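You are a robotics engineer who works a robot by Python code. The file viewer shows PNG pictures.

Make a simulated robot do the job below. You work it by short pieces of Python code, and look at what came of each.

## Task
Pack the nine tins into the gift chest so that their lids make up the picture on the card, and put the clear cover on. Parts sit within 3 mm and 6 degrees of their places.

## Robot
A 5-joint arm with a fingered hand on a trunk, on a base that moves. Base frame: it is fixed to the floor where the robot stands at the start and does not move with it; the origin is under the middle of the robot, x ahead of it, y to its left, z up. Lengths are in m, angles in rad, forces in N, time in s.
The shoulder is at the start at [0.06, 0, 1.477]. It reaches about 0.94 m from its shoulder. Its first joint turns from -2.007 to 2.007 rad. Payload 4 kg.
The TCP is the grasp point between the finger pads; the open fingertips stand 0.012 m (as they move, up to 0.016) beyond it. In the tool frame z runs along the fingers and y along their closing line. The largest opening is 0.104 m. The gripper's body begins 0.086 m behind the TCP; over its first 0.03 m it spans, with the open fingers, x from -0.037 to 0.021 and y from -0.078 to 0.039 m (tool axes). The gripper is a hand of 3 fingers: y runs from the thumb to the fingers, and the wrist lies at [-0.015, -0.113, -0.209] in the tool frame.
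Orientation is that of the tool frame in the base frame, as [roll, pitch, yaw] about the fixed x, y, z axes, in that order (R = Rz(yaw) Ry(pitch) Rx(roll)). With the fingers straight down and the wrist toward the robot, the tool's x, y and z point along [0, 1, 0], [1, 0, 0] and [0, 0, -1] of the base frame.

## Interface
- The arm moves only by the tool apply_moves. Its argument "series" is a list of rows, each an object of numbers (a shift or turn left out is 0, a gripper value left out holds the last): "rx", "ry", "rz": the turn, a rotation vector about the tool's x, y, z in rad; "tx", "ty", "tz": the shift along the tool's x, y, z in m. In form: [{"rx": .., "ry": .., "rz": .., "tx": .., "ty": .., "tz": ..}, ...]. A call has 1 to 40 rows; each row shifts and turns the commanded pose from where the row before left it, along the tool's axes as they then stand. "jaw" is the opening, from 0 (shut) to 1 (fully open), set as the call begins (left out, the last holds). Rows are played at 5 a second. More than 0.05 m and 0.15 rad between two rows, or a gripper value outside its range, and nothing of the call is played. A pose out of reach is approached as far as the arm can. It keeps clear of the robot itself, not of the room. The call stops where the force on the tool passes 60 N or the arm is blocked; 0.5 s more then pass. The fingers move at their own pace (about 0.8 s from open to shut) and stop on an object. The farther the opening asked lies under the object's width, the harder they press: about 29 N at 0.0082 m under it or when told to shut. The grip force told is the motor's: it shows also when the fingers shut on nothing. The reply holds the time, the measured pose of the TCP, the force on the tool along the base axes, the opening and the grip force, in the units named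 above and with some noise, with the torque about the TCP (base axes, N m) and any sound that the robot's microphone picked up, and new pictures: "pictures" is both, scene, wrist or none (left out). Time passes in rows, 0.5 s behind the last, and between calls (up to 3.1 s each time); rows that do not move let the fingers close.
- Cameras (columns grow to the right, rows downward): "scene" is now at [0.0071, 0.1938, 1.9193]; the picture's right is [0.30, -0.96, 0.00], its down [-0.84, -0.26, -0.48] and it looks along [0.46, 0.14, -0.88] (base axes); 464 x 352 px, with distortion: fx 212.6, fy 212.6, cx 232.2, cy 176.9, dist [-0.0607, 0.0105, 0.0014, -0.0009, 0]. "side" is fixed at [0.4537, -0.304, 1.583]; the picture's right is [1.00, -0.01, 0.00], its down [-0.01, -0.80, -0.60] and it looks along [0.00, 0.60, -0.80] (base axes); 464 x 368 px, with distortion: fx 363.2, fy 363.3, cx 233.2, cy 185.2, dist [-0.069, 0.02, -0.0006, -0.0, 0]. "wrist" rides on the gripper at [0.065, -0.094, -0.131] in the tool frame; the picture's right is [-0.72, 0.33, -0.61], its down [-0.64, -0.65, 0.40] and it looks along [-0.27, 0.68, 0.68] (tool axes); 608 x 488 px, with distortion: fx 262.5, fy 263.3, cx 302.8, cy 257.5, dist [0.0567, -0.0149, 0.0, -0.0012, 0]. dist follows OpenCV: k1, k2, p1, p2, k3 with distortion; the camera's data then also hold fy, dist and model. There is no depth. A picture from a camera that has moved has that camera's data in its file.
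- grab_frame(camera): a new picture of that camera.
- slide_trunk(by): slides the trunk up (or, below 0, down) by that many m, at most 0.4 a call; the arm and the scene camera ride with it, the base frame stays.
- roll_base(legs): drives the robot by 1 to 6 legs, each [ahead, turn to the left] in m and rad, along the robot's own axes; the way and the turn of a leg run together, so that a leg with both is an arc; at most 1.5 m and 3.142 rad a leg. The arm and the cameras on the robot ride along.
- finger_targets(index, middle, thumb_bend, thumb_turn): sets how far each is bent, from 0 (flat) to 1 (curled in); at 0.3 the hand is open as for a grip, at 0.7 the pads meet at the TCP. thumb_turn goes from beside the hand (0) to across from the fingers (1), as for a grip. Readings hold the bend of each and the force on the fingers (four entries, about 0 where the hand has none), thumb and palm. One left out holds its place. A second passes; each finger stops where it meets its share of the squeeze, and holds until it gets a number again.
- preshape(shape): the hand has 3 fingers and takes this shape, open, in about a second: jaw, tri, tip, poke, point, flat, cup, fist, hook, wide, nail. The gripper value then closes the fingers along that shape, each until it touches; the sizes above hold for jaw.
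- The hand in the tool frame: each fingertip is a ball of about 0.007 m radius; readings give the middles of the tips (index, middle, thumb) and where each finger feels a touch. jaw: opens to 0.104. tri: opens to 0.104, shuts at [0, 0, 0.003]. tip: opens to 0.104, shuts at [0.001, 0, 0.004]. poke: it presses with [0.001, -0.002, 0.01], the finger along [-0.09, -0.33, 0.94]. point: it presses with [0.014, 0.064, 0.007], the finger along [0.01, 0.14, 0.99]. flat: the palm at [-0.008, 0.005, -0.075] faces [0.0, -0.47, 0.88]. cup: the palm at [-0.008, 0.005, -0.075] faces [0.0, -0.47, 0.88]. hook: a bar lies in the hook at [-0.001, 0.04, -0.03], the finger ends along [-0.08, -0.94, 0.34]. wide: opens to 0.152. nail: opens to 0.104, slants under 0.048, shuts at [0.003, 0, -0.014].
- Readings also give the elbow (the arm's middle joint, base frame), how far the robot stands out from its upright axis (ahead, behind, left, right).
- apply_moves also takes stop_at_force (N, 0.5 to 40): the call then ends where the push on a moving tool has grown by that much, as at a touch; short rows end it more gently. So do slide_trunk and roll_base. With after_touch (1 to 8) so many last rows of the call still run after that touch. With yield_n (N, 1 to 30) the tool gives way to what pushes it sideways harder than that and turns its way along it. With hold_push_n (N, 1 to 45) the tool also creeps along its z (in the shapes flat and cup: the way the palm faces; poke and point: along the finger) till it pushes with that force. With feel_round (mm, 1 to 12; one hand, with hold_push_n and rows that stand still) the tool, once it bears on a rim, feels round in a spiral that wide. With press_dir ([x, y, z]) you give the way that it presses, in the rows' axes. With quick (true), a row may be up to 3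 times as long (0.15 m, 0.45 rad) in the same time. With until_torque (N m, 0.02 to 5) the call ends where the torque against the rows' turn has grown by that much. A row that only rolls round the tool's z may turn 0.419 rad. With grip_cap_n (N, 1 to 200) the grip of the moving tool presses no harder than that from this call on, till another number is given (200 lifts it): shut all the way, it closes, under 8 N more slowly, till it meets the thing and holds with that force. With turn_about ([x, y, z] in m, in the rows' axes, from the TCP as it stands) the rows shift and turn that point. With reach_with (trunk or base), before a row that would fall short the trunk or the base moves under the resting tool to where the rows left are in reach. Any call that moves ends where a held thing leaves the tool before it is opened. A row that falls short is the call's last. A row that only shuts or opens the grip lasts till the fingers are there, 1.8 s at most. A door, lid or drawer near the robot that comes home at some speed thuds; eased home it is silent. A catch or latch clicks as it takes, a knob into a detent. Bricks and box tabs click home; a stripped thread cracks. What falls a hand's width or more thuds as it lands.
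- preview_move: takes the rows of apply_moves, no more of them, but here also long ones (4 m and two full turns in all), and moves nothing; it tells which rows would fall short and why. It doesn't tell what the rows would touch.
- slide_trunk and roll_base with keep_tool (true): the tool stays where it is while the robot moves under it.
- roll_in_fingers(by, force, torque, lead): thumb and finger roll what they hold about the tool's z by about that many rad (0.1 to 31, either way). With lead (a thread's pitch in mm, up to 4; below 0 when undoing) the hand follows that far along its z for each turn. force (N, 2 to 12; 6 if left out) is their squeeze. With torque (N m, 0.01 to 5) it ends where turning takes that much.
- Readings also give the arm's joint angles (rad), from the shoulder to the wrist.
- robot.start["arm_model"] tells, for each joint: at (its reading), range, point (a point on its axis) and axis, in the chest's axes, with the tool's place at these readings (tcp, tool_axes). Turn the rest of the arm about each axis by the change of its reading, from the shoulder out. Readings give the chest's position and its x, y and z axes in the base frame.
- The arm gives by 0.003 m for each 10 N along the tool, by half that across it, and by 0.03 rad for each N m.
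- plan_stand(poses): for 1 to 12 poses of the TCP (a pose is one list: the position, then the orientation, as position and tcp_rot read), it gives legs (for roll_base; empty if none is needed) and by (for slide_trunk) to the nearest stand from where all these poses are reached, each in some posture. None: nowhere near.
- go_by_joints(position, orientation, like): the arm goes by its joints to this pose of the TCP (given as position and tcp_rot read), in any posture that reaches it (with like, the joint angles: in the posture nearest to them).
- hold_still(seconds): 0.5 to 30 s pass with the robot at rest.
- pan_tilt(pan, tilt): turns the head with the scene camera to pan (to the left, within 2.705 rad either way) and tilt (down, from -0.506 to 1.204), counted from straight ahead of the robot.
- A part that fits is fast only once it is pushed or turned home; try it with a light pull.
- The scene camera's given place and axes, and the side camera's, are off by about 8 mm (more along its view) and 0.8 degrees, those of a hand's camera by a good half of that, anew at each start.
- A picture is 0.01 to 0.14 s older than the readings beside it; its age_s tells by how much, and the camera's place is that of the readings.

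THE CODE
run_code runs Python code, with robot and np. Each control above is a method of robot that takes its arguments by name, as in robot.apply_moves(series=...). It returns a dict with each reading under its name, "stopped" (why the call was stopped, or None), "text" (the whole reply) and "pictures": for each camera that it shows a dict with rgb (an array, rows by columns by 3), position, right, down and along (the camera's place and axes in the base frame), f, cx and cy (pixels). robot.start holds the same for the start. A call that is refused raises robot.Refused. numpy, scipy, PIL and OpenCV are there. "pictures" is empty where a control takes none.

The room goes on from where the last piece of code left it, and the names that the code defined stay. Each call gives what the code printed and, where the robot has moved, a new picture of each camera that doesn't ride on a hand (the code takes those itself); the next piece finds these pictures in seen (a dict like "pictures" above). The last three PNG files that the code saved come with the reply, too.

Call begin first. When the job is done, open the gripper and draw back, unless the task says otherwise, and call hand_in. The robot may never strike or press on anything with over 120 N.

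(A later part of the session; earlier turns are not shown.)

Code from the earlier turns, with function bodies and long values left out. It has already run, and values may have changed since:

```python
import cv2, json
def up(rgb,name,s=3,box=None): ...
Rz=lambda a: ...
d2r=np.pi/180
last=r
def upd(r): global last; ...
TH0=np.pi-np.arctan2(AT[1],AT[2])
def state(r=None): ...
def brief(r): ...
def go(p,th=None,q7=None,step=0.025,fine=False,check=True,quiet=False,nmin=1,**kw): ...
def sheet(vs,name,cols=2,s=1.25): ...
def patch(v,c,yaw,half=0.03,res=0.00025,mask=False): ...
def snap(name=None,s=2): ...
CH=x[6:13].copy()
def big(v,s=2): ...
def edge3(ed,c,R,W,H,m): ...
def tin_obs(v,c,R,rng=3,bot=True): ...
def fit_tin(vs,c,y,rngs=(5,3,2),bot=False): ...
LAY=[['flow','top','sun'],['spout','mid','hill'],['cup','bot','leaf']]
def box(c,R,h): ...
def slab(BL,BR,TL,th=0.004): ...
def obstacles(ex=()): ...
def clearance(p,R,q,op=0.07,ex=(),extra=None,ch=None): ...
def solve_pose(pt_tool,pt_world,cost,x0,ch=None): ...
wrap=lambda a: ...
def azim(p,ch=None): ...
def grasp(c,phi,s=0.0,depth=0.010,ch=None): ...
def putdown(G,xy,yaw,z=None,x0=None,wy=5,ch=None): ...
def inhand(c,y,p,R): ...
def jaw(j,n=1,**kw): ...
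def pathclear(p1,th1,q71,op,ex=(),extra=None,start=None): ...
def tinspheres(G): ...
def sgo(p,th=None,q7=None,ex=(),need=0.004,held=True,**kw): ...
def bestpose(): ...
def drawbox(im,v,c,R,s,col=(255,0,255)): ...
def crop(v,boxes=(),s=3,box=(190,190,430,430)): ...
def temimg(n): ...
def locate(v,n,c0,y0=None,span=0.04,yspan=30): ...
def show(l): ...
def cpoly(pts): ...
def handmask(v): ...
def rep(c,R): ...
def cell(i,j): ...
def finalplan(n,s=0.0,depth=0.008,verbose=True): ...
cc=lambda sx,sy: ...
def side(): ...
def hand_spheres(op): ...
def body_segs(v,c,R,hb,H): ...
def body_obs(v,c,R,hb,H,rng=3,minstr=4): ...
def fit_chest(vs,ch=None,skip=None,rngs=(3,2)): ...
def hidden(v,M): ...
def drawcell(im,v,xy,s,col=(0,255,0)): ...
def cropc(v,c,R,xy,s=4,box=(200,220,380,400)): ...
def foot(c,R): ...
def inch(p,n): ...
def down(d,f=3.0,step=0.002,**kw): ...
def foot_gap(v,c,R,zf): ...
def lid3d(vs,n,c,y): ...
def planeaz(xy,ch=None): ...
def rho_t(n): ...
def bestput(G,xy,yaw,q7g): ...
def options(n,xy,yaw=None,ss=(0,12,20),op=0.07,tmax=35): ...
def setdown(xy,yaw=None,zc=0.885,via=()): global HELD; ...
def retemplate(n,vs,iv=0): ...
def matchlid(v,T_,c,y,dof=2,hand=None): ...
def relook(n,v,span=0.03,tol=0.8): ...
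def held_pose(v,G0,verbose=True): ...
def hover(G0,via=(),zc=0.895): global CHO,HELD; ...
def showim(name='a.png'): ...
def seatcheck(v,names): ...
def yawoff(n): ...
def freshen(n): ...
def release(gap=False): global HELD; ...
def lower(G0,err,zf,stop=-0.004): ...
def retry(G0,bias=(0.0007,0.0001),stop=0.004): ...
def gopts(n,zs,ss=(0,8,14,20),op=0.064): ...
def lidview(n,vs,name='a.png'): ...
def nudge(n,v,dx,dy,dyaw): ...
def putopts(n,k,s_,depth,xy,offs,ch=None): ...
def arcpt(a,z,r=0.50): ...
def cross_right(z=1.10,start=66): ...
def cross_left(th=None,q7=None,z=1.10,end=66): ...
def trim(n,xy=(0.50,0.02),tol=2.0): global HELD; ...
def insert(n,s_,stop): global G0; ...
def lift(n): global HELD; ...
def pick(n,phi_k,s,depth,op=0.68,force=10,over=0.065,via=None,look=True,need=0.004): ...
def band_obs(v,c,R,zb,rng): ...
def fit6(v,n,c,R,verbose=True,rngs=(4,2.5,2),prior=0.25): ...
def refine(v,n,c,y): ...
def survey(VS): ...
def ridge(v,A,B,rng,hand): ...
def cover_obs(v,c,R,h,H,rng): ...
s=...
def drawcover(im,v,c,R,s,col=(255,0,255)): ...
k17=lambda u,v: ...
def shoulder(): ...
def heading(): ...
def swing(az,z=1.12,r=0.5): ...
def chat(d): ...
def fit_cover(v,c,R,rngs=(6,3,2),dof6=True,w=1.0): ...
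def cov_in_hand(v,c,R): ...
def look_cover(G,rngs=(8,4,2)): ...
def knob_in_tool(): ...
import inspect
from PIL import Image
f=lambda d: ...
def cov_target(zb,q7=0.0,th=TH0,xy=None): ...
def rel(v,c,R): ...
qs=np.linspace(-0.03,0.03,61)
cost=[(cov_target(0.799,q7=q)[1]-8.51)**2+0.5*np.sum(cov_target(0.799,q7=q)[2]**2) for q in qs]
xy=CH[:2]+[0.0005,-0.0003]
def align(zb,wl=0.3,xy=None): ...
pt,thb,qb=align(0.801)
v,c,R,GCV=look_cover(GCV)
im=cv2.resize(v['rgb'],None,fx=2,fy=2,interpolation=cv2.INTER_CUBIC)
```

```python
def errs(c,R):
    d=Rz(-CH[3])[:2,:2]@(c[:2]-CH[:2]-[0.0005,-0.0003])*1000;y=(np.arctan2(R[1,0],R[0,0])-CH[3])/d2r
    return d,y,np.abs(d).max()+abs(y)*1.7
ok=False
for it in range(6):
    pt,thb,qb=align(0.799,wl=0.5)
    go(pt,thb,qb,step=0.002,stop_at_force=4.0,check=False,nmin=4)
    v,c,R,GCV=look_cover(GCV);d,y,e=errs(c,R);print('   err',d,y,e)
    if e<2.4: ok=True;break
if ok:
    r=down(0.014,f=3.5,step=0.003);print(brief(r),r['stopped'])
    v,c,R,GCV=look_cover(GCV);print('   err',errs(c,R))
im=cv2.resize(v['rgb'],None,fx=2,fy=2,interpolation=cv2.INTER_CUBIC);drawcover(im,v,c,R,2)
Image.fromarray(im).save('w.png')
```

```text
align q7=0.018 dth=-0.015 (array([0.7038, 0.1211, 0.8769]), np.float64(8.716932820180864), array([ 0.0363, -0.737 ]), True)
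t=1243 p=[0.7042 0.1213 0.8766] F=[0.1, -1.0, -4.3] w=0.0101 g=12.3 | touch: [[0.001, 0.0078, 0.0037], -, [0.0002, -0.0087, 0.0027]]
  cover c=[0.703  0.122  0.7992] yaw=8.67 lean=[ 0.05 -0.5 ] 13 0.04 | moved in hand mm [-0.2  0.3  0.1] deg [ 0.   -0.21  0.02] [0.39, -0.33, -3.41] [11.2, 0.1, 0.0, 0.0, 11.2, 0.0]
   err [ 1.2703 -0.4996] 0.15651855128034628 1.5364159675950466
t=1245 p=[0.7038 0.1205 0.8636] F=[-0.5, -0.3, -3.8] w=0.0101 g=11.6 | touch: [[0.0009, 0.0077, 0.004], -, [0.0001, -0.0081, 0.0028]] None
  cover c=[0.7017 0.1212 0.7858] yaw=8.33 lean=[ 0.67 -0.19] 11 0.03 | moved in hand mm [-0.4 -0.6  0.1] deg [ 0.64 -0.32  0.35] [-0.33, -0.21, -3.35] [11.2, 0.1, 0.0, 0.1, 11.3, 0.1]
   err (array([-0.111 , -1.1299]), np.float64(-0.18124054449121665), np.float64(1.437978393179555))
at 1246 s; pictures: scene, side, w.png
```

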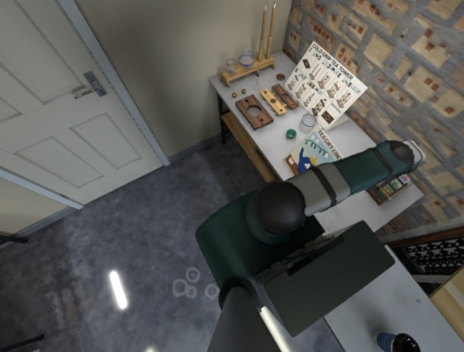

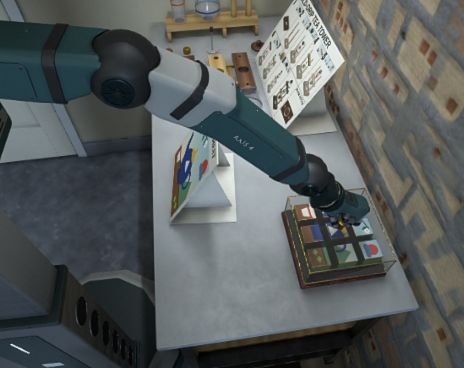

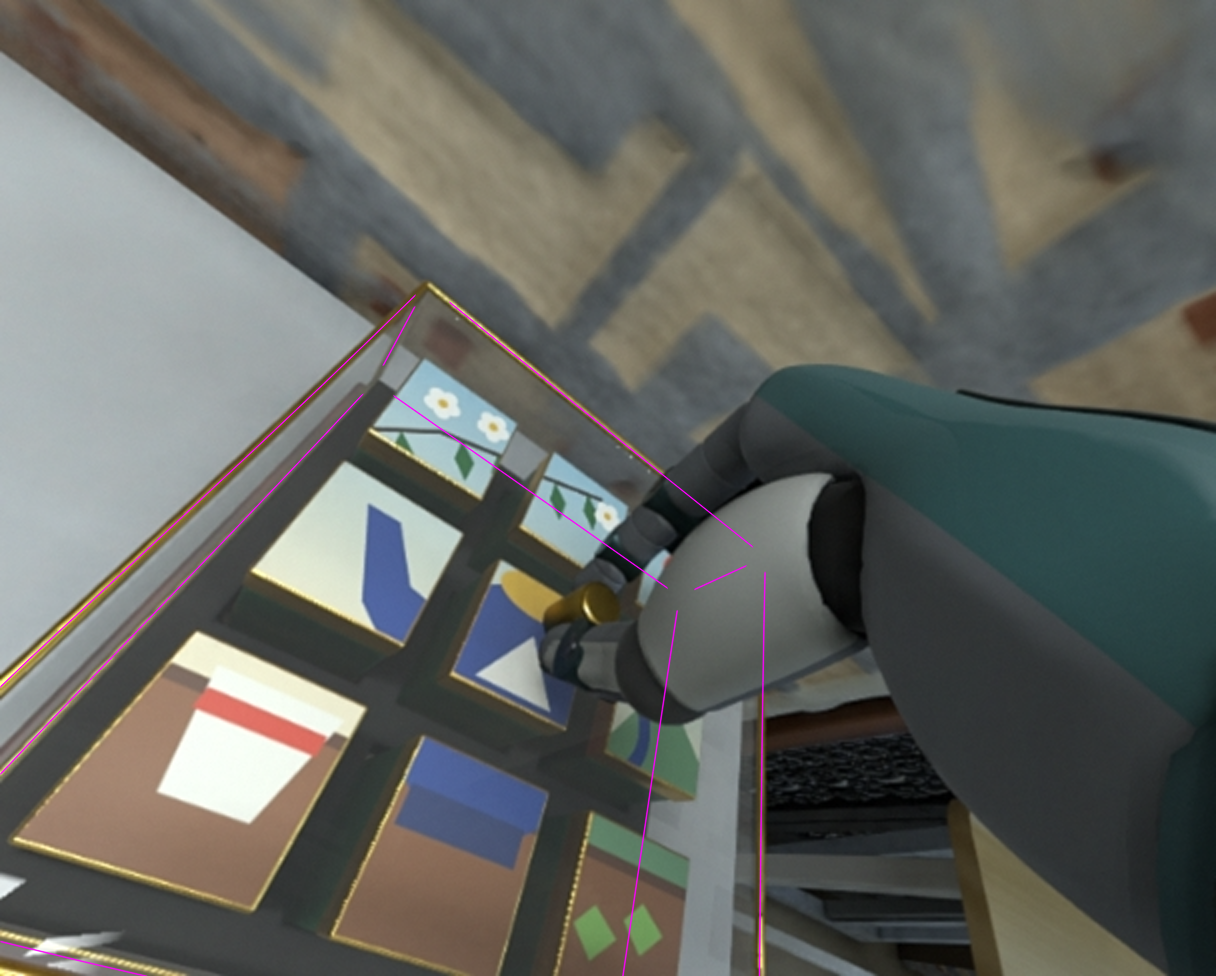

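```python
p,th,q7=state()
r=go(p+[0,0.0007,-0.014],th,q7,step=0.001,stop_at_force=4.0,check=False);print(r['stopped'])
v,c,R,GCV=look_cover(GCV);print('   err',errs(c,R), last['position'])
im=cv2.resize(v['rgb'],None,fx=2,fy=2,interpolation=cv2.INTER_CUBIC);drawcover(im,v,c,R,2)
Image.fromarray(im).save('w.png')
```

```text
!! t=1248 p=[0.7036 0.1207 0.8561] F=[-2.5, 0.2, -2.2] w=0.0104 g=12.1 | touch: [[0.0006, 0.0083, 0.004], -, [0.0015, -0.0086, 0.0032]] | stopped in row 10: the force on the tool changed by as much as was asked; the commanded pose now lies on the row's line, as far along as the tool got STOP:stopped in row 10: the force on the tool changed by as much as was asked; the commanded pose now lies on the row's line, as far along as the tool got
stopped in row 10: the force on the tool changed by as much as was asked; the commanded pose now lies on the row's line, as far along as the tool got
  cover c=[0.7015 0.1211 0.7787] yaw=8.34 lean=[ 0.35 -0.12] 11 0.06 | moved in hand mm [ 0.   0.3 -0.2] deg [-0.4  -0.07 -0.04] [-1.37, 0.12, -2.05] [9.8, 0.1, 0.0, 0.0, 11.3, 0.0]
   err (array([-0.351 , -1.1595]), np.float64(-0.1681196102847329), np.float64(1.445254770857547)) [0.7036, 0.1207, 0.8562]
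at 1249 s; pictures: scene, side, w.png
```

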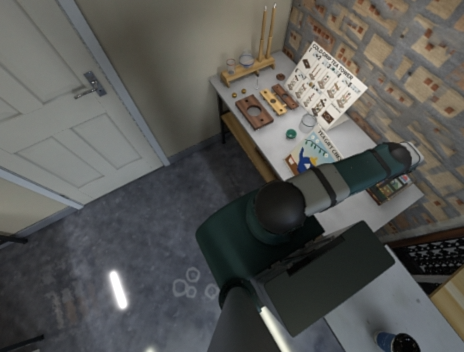

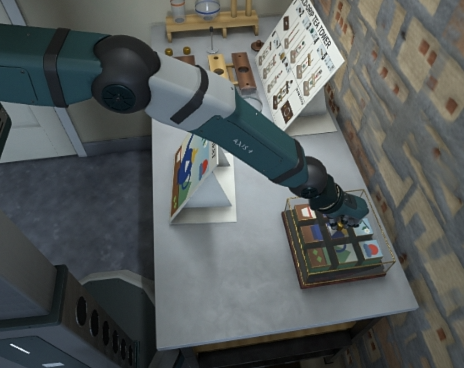

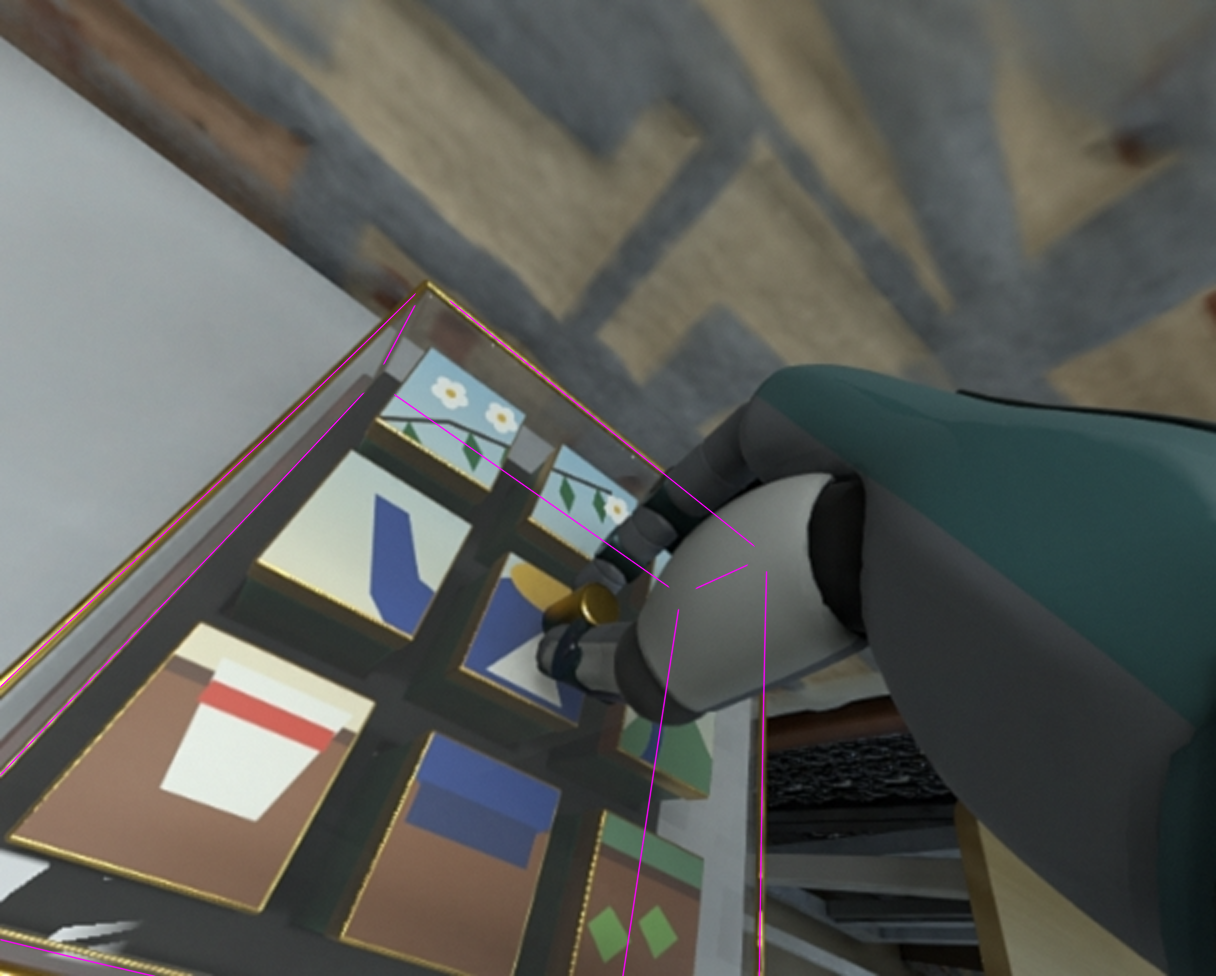

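```python
p,th,q7=state()
r=go(p+[-0.0006,0.0004,-0.0017],th,q7,step=0.001,stop_at_force=5.0,check=False);print(r['stopped'])
v,c,R,GCV=look_cover(GCV);print('   err',errs(c,R), last['position'])
if last['mean force'][2]>-1.2:
    r=jaw(0.22,3);print(brief(r))
    r=jaw(0.4,3);print(brief(r))
    v=snap();c,R,k,e=fit_cover(v,c,R);print(c,errs(c,R),R[:2,2]/d2r,k,e,last['mean force'])
im=cv2.resize(v['rgb'],None,fx=2,fy=2,interpolation=cv2.INTER_CUBIC);drawcover(im,v,c,R,2)
Image.fromarray(im).save('w.png')
```

```text
t=1250 p=[0.7029 0.1212 0.855 ] F=[-0.9, -0.9, -2.0] w=0.0103 g=12.5 | touch: [[0.0007, 0.0075, 0.0043], -, [0.0003, -0.0081, 0.0031]]
None
  cover c=[0.7016 0.1214 0.7777] yaw=8.31 lean=[-0.32 -0.19] 11 0.05 | moved in hand mm [-0.1  0.6  0. ] deg [-0.64  0.07  0.03] [-0.36, -0.64, -2.39] [10.3, 0.0, 0.1, 0.0, 10.5, 0.0]
   err (array([-0.1889, -0.8796]), np.float64(-0.20490652094354628), np.float64(1.2279649439551303)) [0.7029, 0.1212, 0.855]
at 1250 s; pictures: scene, side, w.png
```

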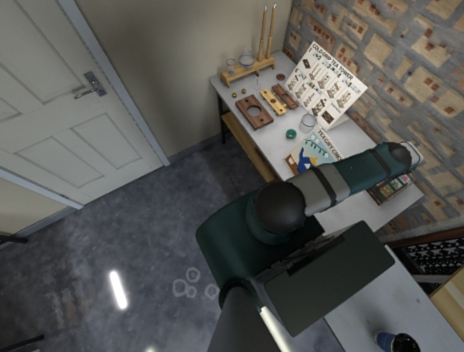

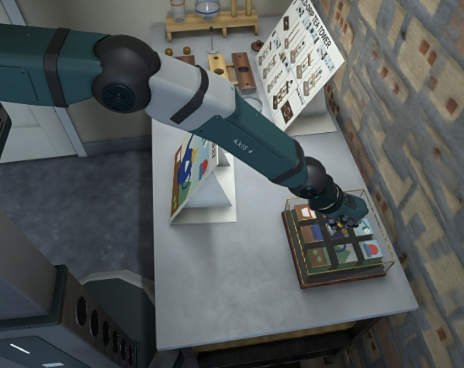

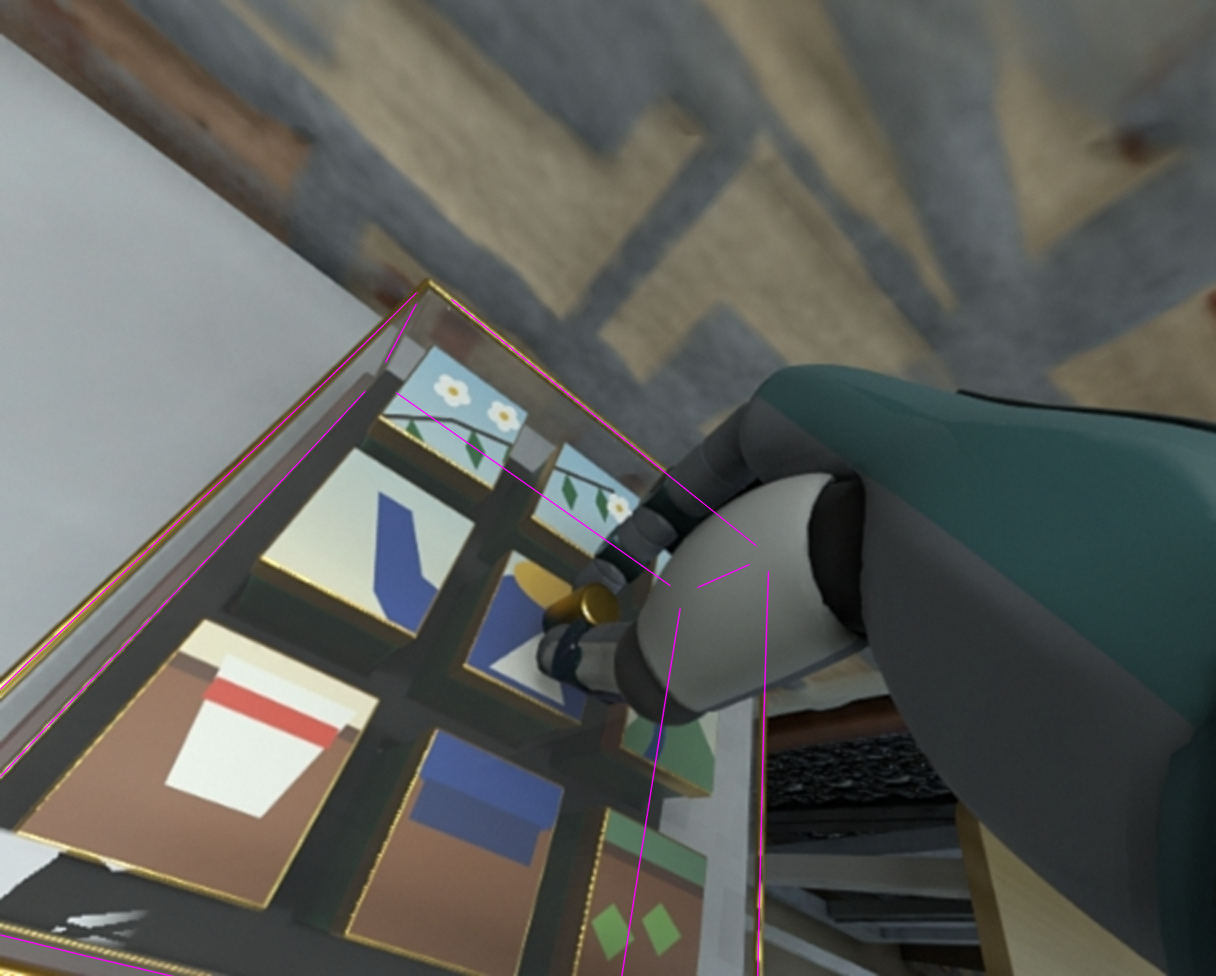

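```python
for i in range(3):
    p,th,q7=state()
    r=go(p+[0,0.0002,-0.0018],th,q7,step=0.001,stop_at_force=5.0,check=False);print(r['stopped'])
    v,c,R,GCV=look_cover(GCV);print('   err',errs(c,R), last['position'],last['torque'])
    if last['mean force'][2]>-0.5: break
im=cv2.resize(v['rgb'],None,fx=2,fy=2,interpolation=cv2.INTER_CUBIC);drawcover(im,v,c,R,2)
Image.fromarray(im).save('w.png')
```

```text
t=1251 p=[0.703  0.1212 0.8546] F=[-0.9, 1.2, 2.7] w=0.0103 g=12.5 | touch: [[0.0014, 0.0076, 0.0037], -, [0.001, -0.0074, 0.003]]
None
  cover c=[0.7017 0.1217 0.7779] yaw=8.32 lean=[-0.34 -0.15] 11 0.04 | moved in hand mm [ 0.1  0.1 -0.4] deg [ 0.06 -0.04 -0.01] [-1.23, -0.57, 1.27] [10.4, 0.0, 0.0, 0.0, 11.3, 0.1]
   err (array([-0.0579, -0.646 ]), np.float64(-0.18854820993325183), np.float64(0.9665540384998943)) [0.7029, 0.1212, 0.8546] [0.01, 0.05, 0.01]
at 1251 s; pictures: scene, side, w.png
```

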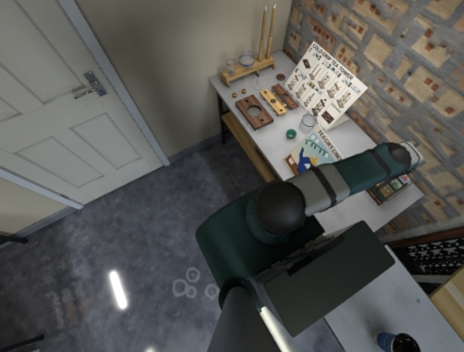

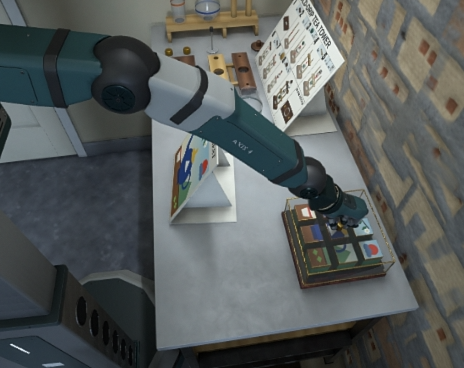

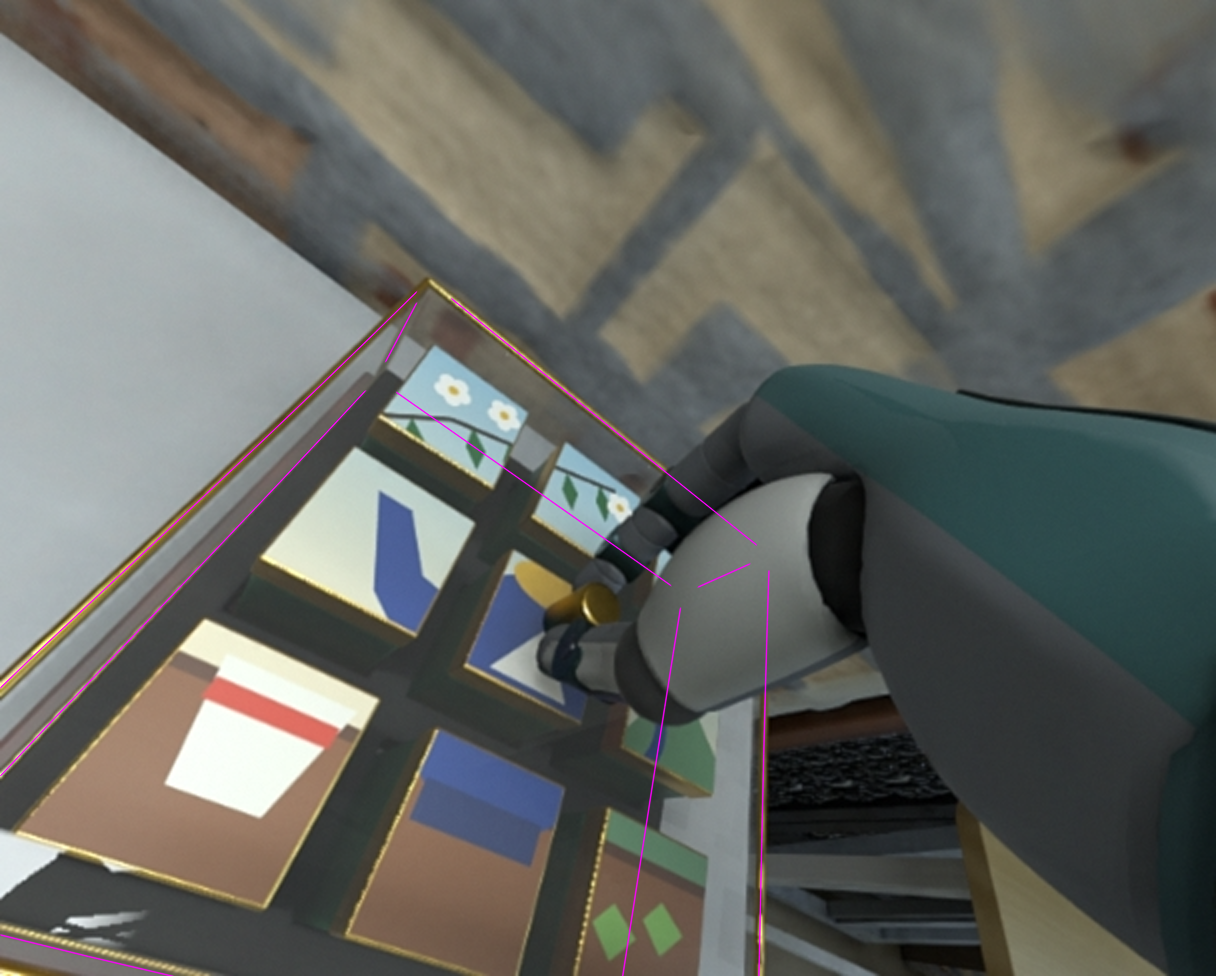

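```python
r=jaw(0.2,3);print(brief(r))
r=jaw(0.4,3);print(brief(r))
p,th,q7=state()
r=go(p+[0,0,0.06],th,q7,step=0.006,stop_at_force=4.0,check=False)
v=snap();c,R,k,e=fit_cover(v,c,R);print(c,errs(c,R),R[:2,2]/d2r,k,e,last['mean force'])
CV=(c,R);VS=[v]
im=cv2.resize(v['rgb'],None,fx=2,fy=2,interpolation=cv2.INTER_CUBIC);drawcover(im,v,c,R,2)
Image.fromarray(im).save('w.png')
```

```text
t=1254 p=[0.7029 0.1211 0.8547] F=[-0.3, 0.5, 0.8] w=0.0192 g=0.1
t=1255 p=[0.7029 0.1211 0.8548] F=[-0.6, 2.0, -0.7] w=0.0395 g=0.0
t=1258 p=[0.7039 0.1207 0.9145] F=[-0.8, 0.4, -0.5] w=0.0395 g=0.0
[0.703  0.1212 0.7776] (array([ 1.1878, -1.2823]), np.float64(-0.12262011567145996), np.float64(1.490715410991531)) [-0.3215 -0.0272] 14 0.06174067810449378 [-0.17, 0.0, 0.09]
at 1259 s; pictures: scene, side, w.png
```

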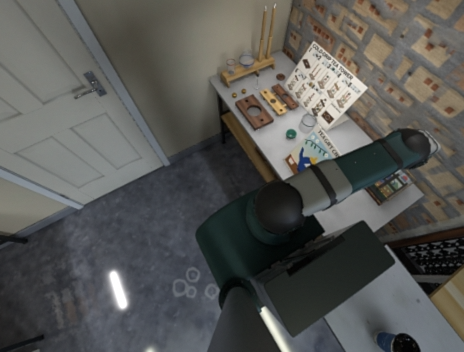

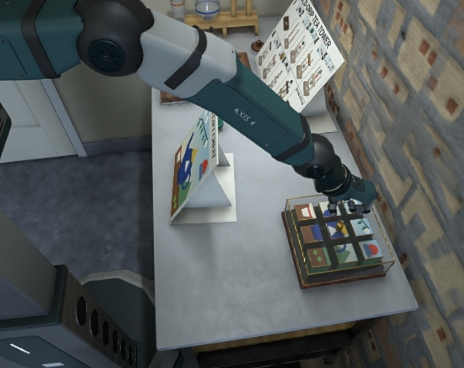

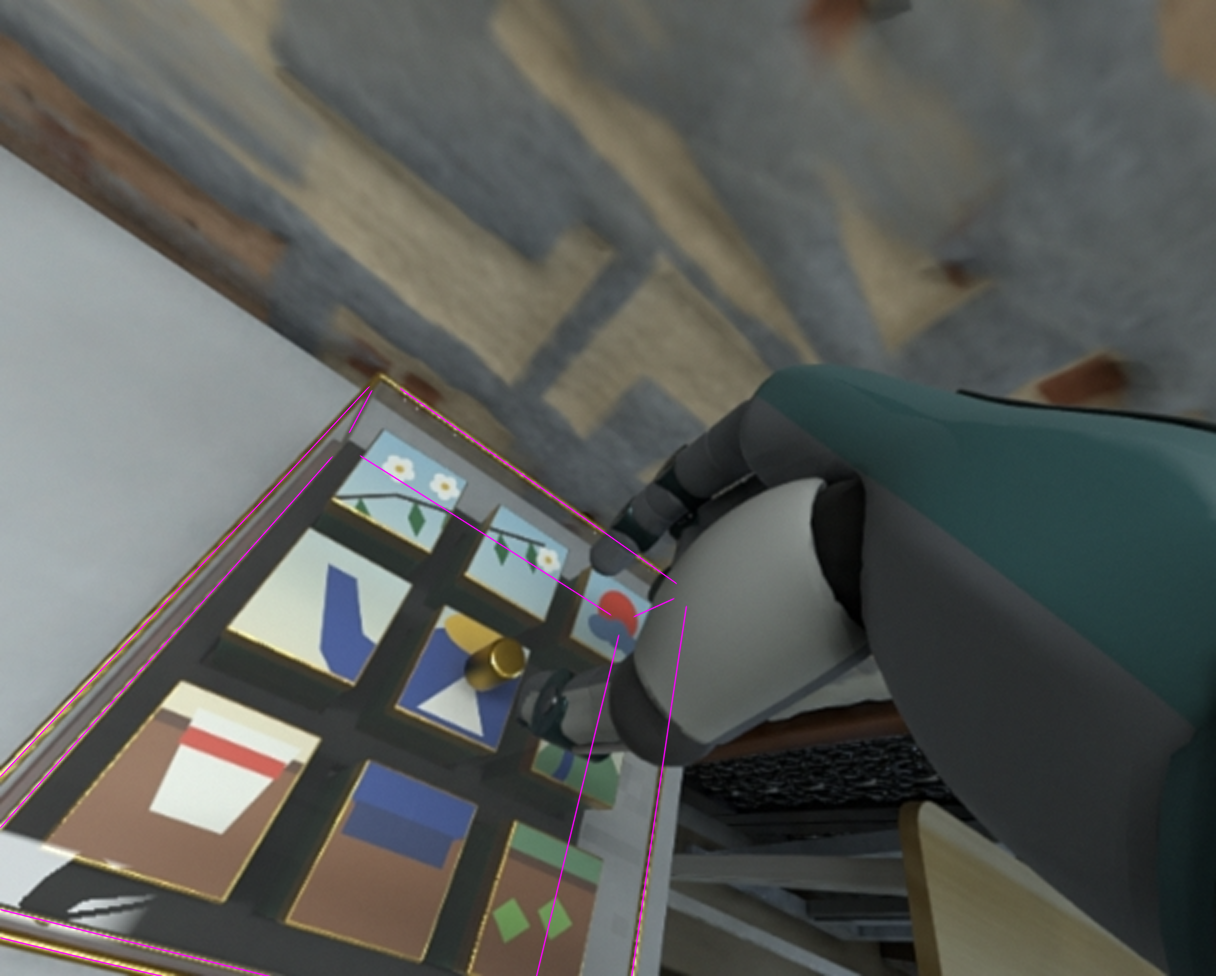

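```python
p,th,q7=state()
sgo([p[0]-0.02,p[1],0.96],TH0+0.1,0.0)
VS=[]
for P,dth in (([0.66,0.05,0.95],0.4),([0.62,0.04,0.95],0.3),([0.69,0.03,0.96],0.5),([0.60,0.08,0.95],0.1)):
    sgo(P,TH0+dth,0.0,need=0.02);v=snap();VS.append(v)
    c,R,k,e=fit_cover(v,*CV);print('cover',c,'rel mm',np.round(Rz(-CH[3])[:2,:2]@(c[:2]-CH[:2])*1000,1),'yaw',round((np.arctan2(R[1,0],R[0,0])-CH[3])/d2r,2),'lean',np.round(R[:2,2]/d2r,2),k,round(e,2))
survey(VS)
up(VS[0]['rgb'],'a.png',2);up(VS[1]['rgb'],'b.png',2)
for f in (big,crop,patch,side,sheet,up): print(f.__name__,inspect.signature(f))
```

```text
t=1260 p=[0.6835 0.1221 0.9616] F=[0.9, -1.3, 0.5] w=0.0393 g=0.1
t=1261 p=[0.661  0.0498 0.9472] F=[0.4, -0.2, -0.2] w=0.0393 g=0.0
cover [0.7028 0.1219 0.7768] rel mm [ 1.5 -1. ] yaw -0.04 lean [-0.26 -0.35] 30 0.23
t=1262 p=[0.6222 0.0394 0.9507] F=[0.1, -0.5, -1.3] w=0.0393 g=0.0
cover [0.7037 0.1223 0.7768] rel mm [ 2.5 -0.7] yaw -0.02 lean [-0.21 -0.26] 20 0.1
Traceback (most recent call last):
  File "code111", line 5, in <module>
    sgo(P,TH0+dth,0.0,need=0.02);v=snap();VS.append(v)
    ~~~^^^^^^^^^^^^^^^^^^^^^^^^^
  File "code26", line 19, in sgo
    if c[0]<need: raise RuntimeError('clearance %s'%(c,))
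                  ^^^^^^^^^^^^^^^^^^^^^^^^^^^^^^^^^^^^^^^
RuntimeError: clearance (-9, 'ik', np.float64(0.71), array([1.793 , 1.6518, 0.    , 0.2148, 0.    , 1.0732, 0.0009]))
at 1263 s; pictures: scene, side
```

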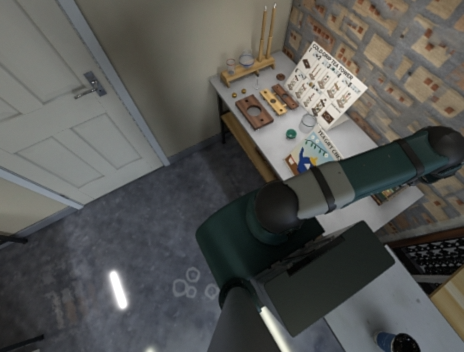

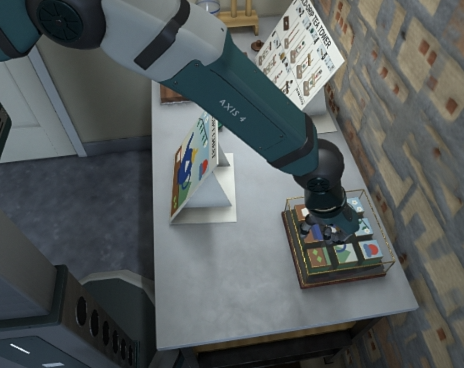

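```python
for P,dth in (([0.60,0.08,0.95],0.1),([0.58,0.03,0.96],0.3)):
    sgo(P,TH0+dth,0.0,need=0.02);v=snap();VS.append(v)
    c,R,k,e=fit_cover(v,*CV);print('cover',c,'rel mm',np.round(Rz(-CH[3])[:2,:2]@(c[:2]-CH[:2])*1000,1),'yaw',round((np.arctan2(R[1,0],R[0,0])-CH[3])/d2r,2),'lean',np.round(R[:2,2]/d2r,2),k,round(e,2))
survey(VS)
up(VS[0]['rgb'],'a.png',2);up(VS[3]['rgb'],'b.png',2)
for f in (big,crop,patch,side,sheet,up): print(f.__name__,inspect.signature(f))
```

```text
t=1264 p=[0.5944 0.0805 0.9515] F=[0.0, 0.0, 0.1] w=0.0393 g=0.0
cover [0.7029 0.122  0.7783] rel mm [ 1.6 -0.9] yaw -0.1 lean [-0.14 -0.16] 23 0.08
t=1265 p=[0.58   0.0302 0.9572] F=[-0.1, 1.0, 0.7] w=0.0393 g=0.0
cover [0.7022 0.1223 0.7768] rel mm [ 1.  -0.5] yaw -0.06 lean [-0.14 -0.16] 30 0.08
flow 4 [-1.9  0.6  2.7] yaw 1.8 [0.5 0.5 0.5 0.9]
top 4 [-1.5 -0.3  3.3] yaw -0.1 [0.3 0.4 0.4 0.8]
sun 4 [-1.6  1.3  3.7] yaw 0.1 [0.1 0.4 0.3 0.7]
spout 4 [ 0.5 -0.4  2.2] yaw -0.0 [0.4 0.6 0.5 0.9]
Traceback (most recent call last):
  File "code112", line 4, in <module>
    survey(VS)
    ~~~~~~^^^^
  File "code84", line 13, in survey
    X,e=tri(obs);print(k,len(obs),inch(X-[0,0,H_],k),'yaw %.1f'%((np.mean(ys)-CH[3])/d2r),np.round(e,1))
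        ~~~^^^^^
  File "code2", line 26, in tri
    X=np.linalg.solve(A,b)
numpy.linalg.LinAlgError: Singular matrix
at 1266 s; pictures: scene, side
```

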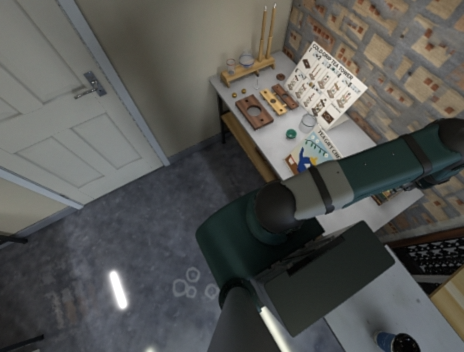

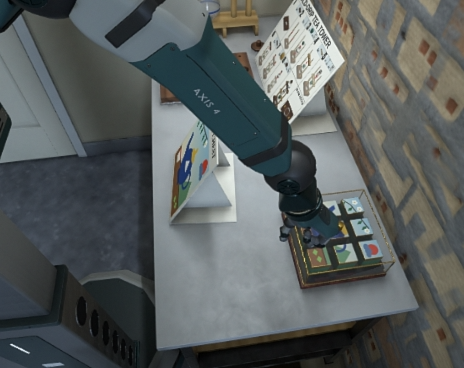

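```python
for v in VS:
    print('view',v['best'][0]);seatcheck(v,[k for row in LAY for k in row])
up(VS[0]['rgb'],'a.png',2);up(VS[3]['rgb'],'b.png',2)
import os;print(sorted(os.listdir('.')))
```

```text
view [0.6609 0.0501 0.9478]
  seated flow [-0.7  0.9  0. ] yaw 1.8 vis 1.00 4.4
  seated top [ 0.  -0.6  0. ] yaw -0.1 vis 1.00 7.3
  seated sun [0.2 0.3 0. ] yaw 0.2 vis 1.00 4.2
  seated spout [ 1.  -0.2  0. ] yaw -0.0 vis 1.00 2.9
  seated mid [-0.3  0.3  0. ] yaw 0.9 vis 1.00 36.8
  seated hill [ 0.3 -0.3  0. ] yaw 0.5 vis 1.00 2.8
  seated cup [-0.2 -0.   0. ] yaw -0.3 vis 1.00 26.5
  seated bot [-1.  -0.4  0. ] yaw 0.4 vis 1.00 7.0
  seated leaf [-1.   0.5  0. ] yaw -1.5 vis 1.00 2.3
view [0.6213 0.04   0.9507]
  seated flow [0.5 1.1 0. ] yaw 1.9 vis 1.00 5.7
  seated top [ 1.4 -0.4  0. ] yaw -0.0 vis 1.00 8.7
  seated sun [1.6 0.4 0. ] yaw 0.1 vis 1.00 5.2
  seated spout [2.1 0.1 0. ] yaw 0.1 vis 1.00 2.8
  seated mid [1.1 0.6 0. ] yaw 1.4 vis 1.00 26.5
  seated hill [ 1.5 -0.2  0. ] yaw 0.4 vis 1.00 3.5
  seated cup [0.8 0.2 0. ] yaw -0.2 vis 1.00 6.0
  seated bot [-0.3 -0.1  0. ] yaw 0.3 vis 1.00 1.5
  seated leaf [0.1 0.7 0. ] yaw -1.3 vis 1.00 2.2
view [0.5953 0.08   0.9514]
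  seated flow [1.4 1.  0. ] yaw 1.7 vis 1.00 9.1
  seated top [ 2.3 -0.9  0. ] yaw -0.1 vis 1.00 11.9
  seated sun [ 2.5 -0.4  0. ] yaw 0.2 vis 0.99 7.7
  seated spout [ 2.7 -0.1  0. ] yaw -0.2 vis 1.00 3.2
  seated mid [1.7 0.5 0. ] yaw 2.0 vis 1.00 30.7
  seated hill [ 2.3 -0.8  0. ] yaw 0.7 vis 0.93 7.6
  seated cup [1.  0.1 0. ] yaw -0.4 vis 1.00 5.4
  seated bot [-0.1 -0.7  0. ] yaw 0.3 vis 1.00 1.5
  seated leaf [ 0.3 -0.   0. ] yaw -1.4 vis 1.00 3.6
view [0.5806 0.0295 0.9579]
  seated flow [-0.8  1.4  0. ] yaw 1.8 vis 1.00 6.5
  seated top [ 0.1 -0.1  0. ] yaw 0.0 vis 1.00 9.6
  seated sun [0.4 0.7 0. ] yaw -0.0 vis 1.00 6.0
  seated spout [0.8 0.2 0. ] yaw 0.2 vis 1.00 2.9
  seated mid [0. 1. 0.] yaw 1.7 vis 1.00 30.3
  seated hill [0.4 0.1 0. ] yaw 0.6 vis 1.00 4.2
  seated cup [-0.5  0.4  0. ] yaw -0.2 vis 1.00 5.4
  seated bot [-1.5  0.1  0. ] yaw 0.3 vis 1.00 1.6
  seated leaf [-1.   0.9  0. ] yaw -1.3 vis 1.00 2.7
['.link', '.mark', '.new', '.shown', 'a.png', 'b.png', 'c.png', 'now.json', 'pics', 'printed.txt', 'w.png', 'w1.png', 'w2.png']
at 1266 s; pictures: a.png, b.png
```

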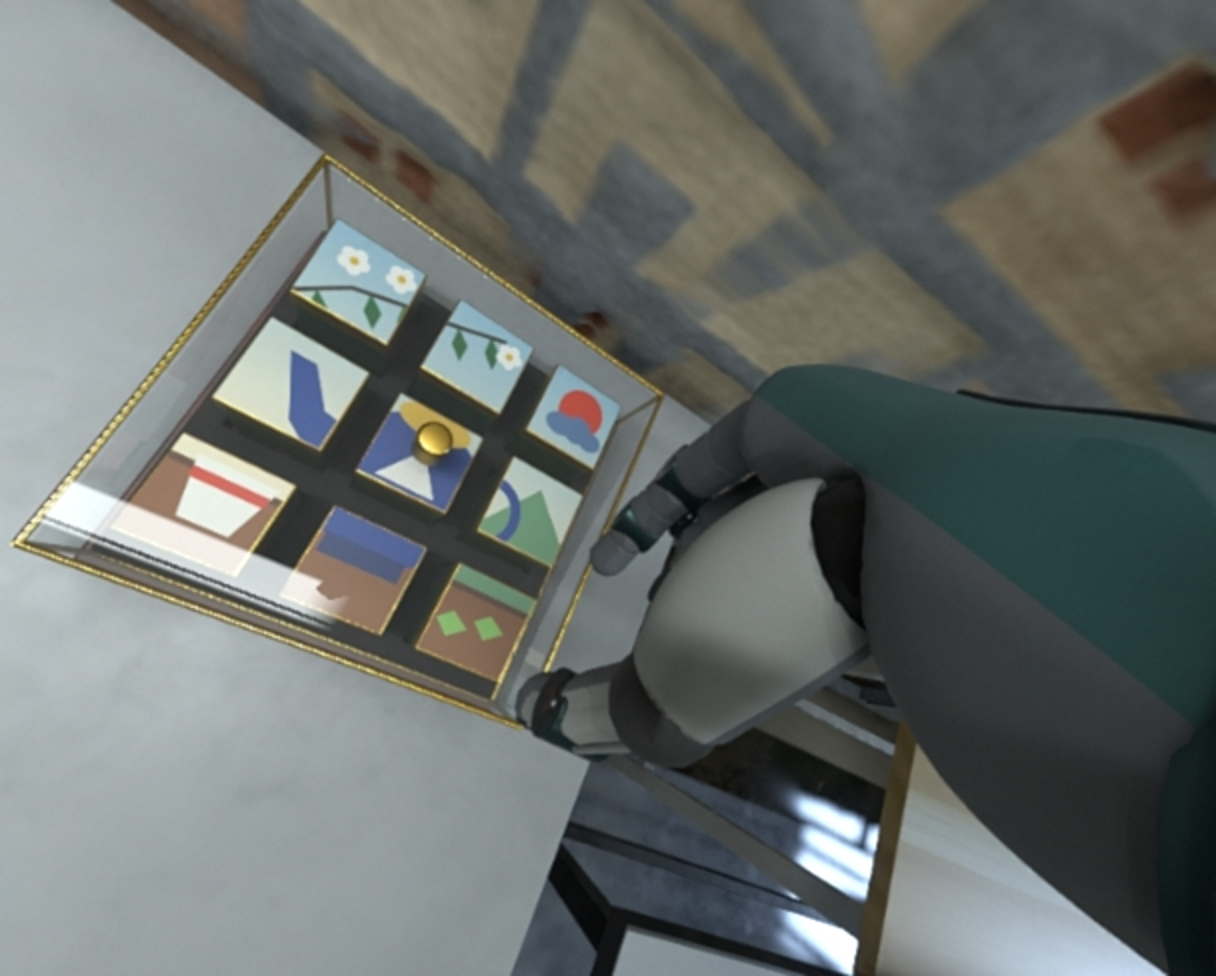

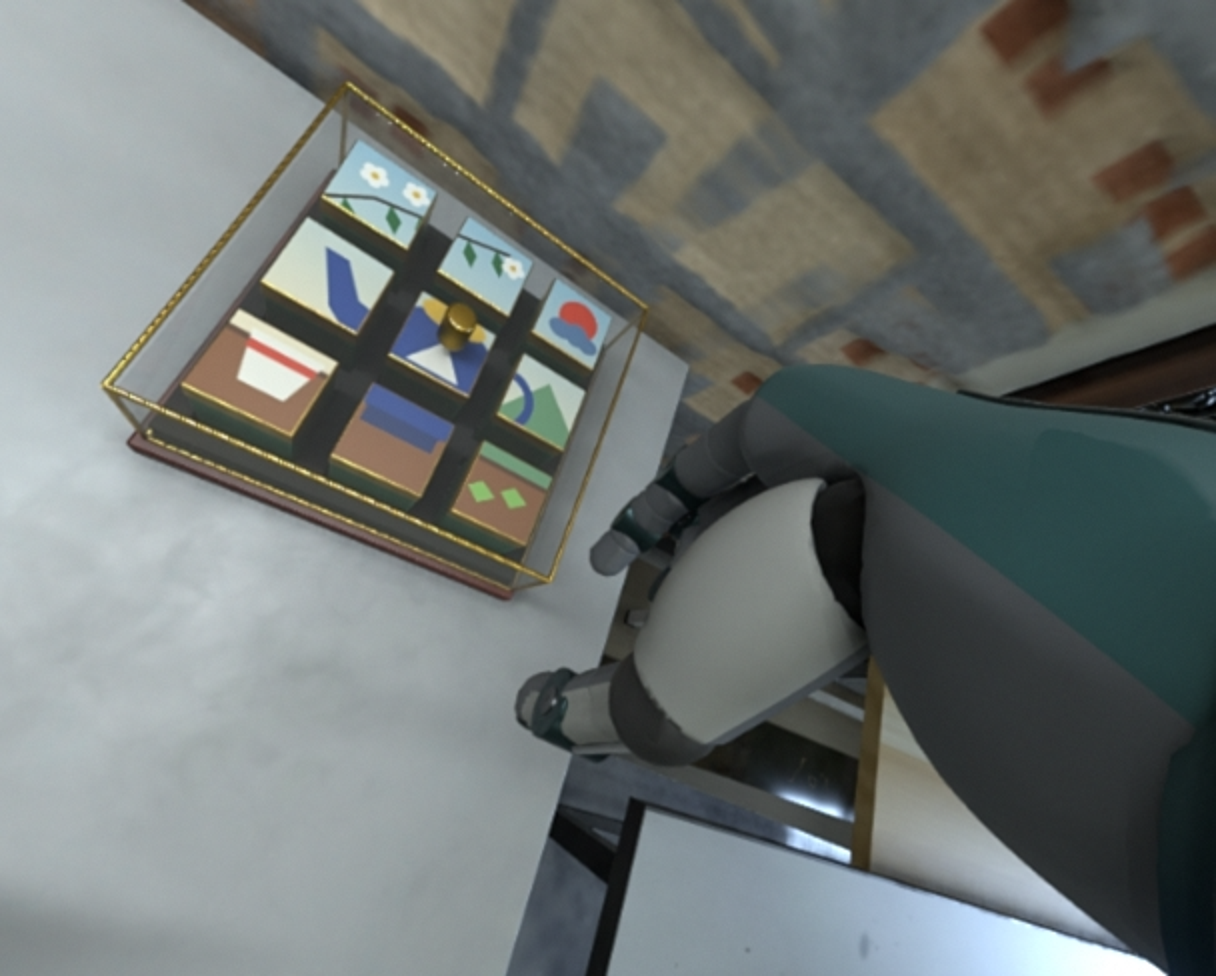

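```python
sgo([0.55,0.0,1.06],TH0+0.2,0.0,need=0.03)
r=jaw(1.0,5,grip_cap_n=200);print(brief(r))
sgo([0.47,-0.04,1.12],TH0+0.1,0.0,need=0.03)
r=upd(robot.pan_tilt(pan=-1.25,tilt=0.95))
sc=r['pictures']['scene'];up(sc['rgb'],'a.png',3)
Image.fromarray(patch(VS[3],[CH[0],CH[1],0.833],CH[3],half=0.12,res=0.0004)).save('b.png')
s=robot.start['pictures']['scene']['rgb'];up(s,'c.png',3)
```

```text
t=1267 p=[ 0.5522 -0.0014  1.0618] F=[0.1, -0.1, -0.3] w=0.0393 g=0.1
t=1269 p=[ 0.552  -0.0014  1.0619] F=[0.6, 0.0, -0.6] w=0.1037 g=0.0
Traceback (most recent call last):
  File "code114", line 3, in <module>
    sgo([0.47,-0.04,1.12],TH0+0.1,0.0,need=0.03)
    ~~~^^^^^^^^^^^^^^^^^^^^^^^^^^^^^^^^^^^^^^^^^
  File "code26", line 19, in sgo
    if c[0]<need: raise RuntimeError('clearance %s'%(c,))
                  ^^^^^^^^^^^^^^^^^^^^^^^^^^^^^^^^^^^^^^^
RuntimeError: clearance (-9, 'ik', np.float64(0.88), array([1.9567, 0.5125, 0.    , 2.0313, 0.    , 0.0651, 0.0003]))
at 1269 s; pictures: scene, side
```

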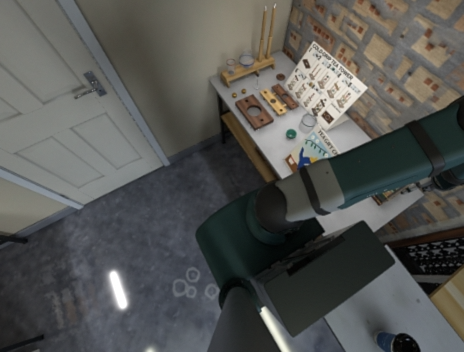

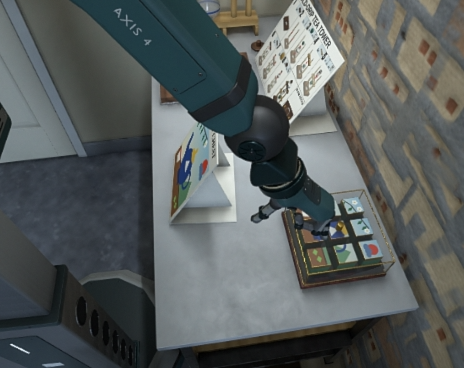

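```python
sgo([0.46,0.02,1.12],TH0+0.1,0.0,need=0.03)
r=upd(robot.hold_still(seconds=2));print(brief(r))
Image.fromarray(patch(VS[3],[CH[0],CH[1],0.833],CH[3],half=0.12,res=0.0004)).save('b.png')
s=robot.start['pictures']['scene']['rgb'];up(s,'c.png',3)
sd=robot.grab_frame(camera='side')['pictures']['side'];up(sd['rgb'],'a.png',3)
```

```text
t=1271 p=[0.4575 0.0206 1.1192] F=[0.8, -0.5, -0.2] w=0.1037 g=0.1
t=1273 p=[0.4573 0.0207 1.1194] F=[-0.5, 0.5, -0.5] w=0.1037 g=0.0
at 1273 s; pictures: scene, side, b.png, c.png, a.png
```

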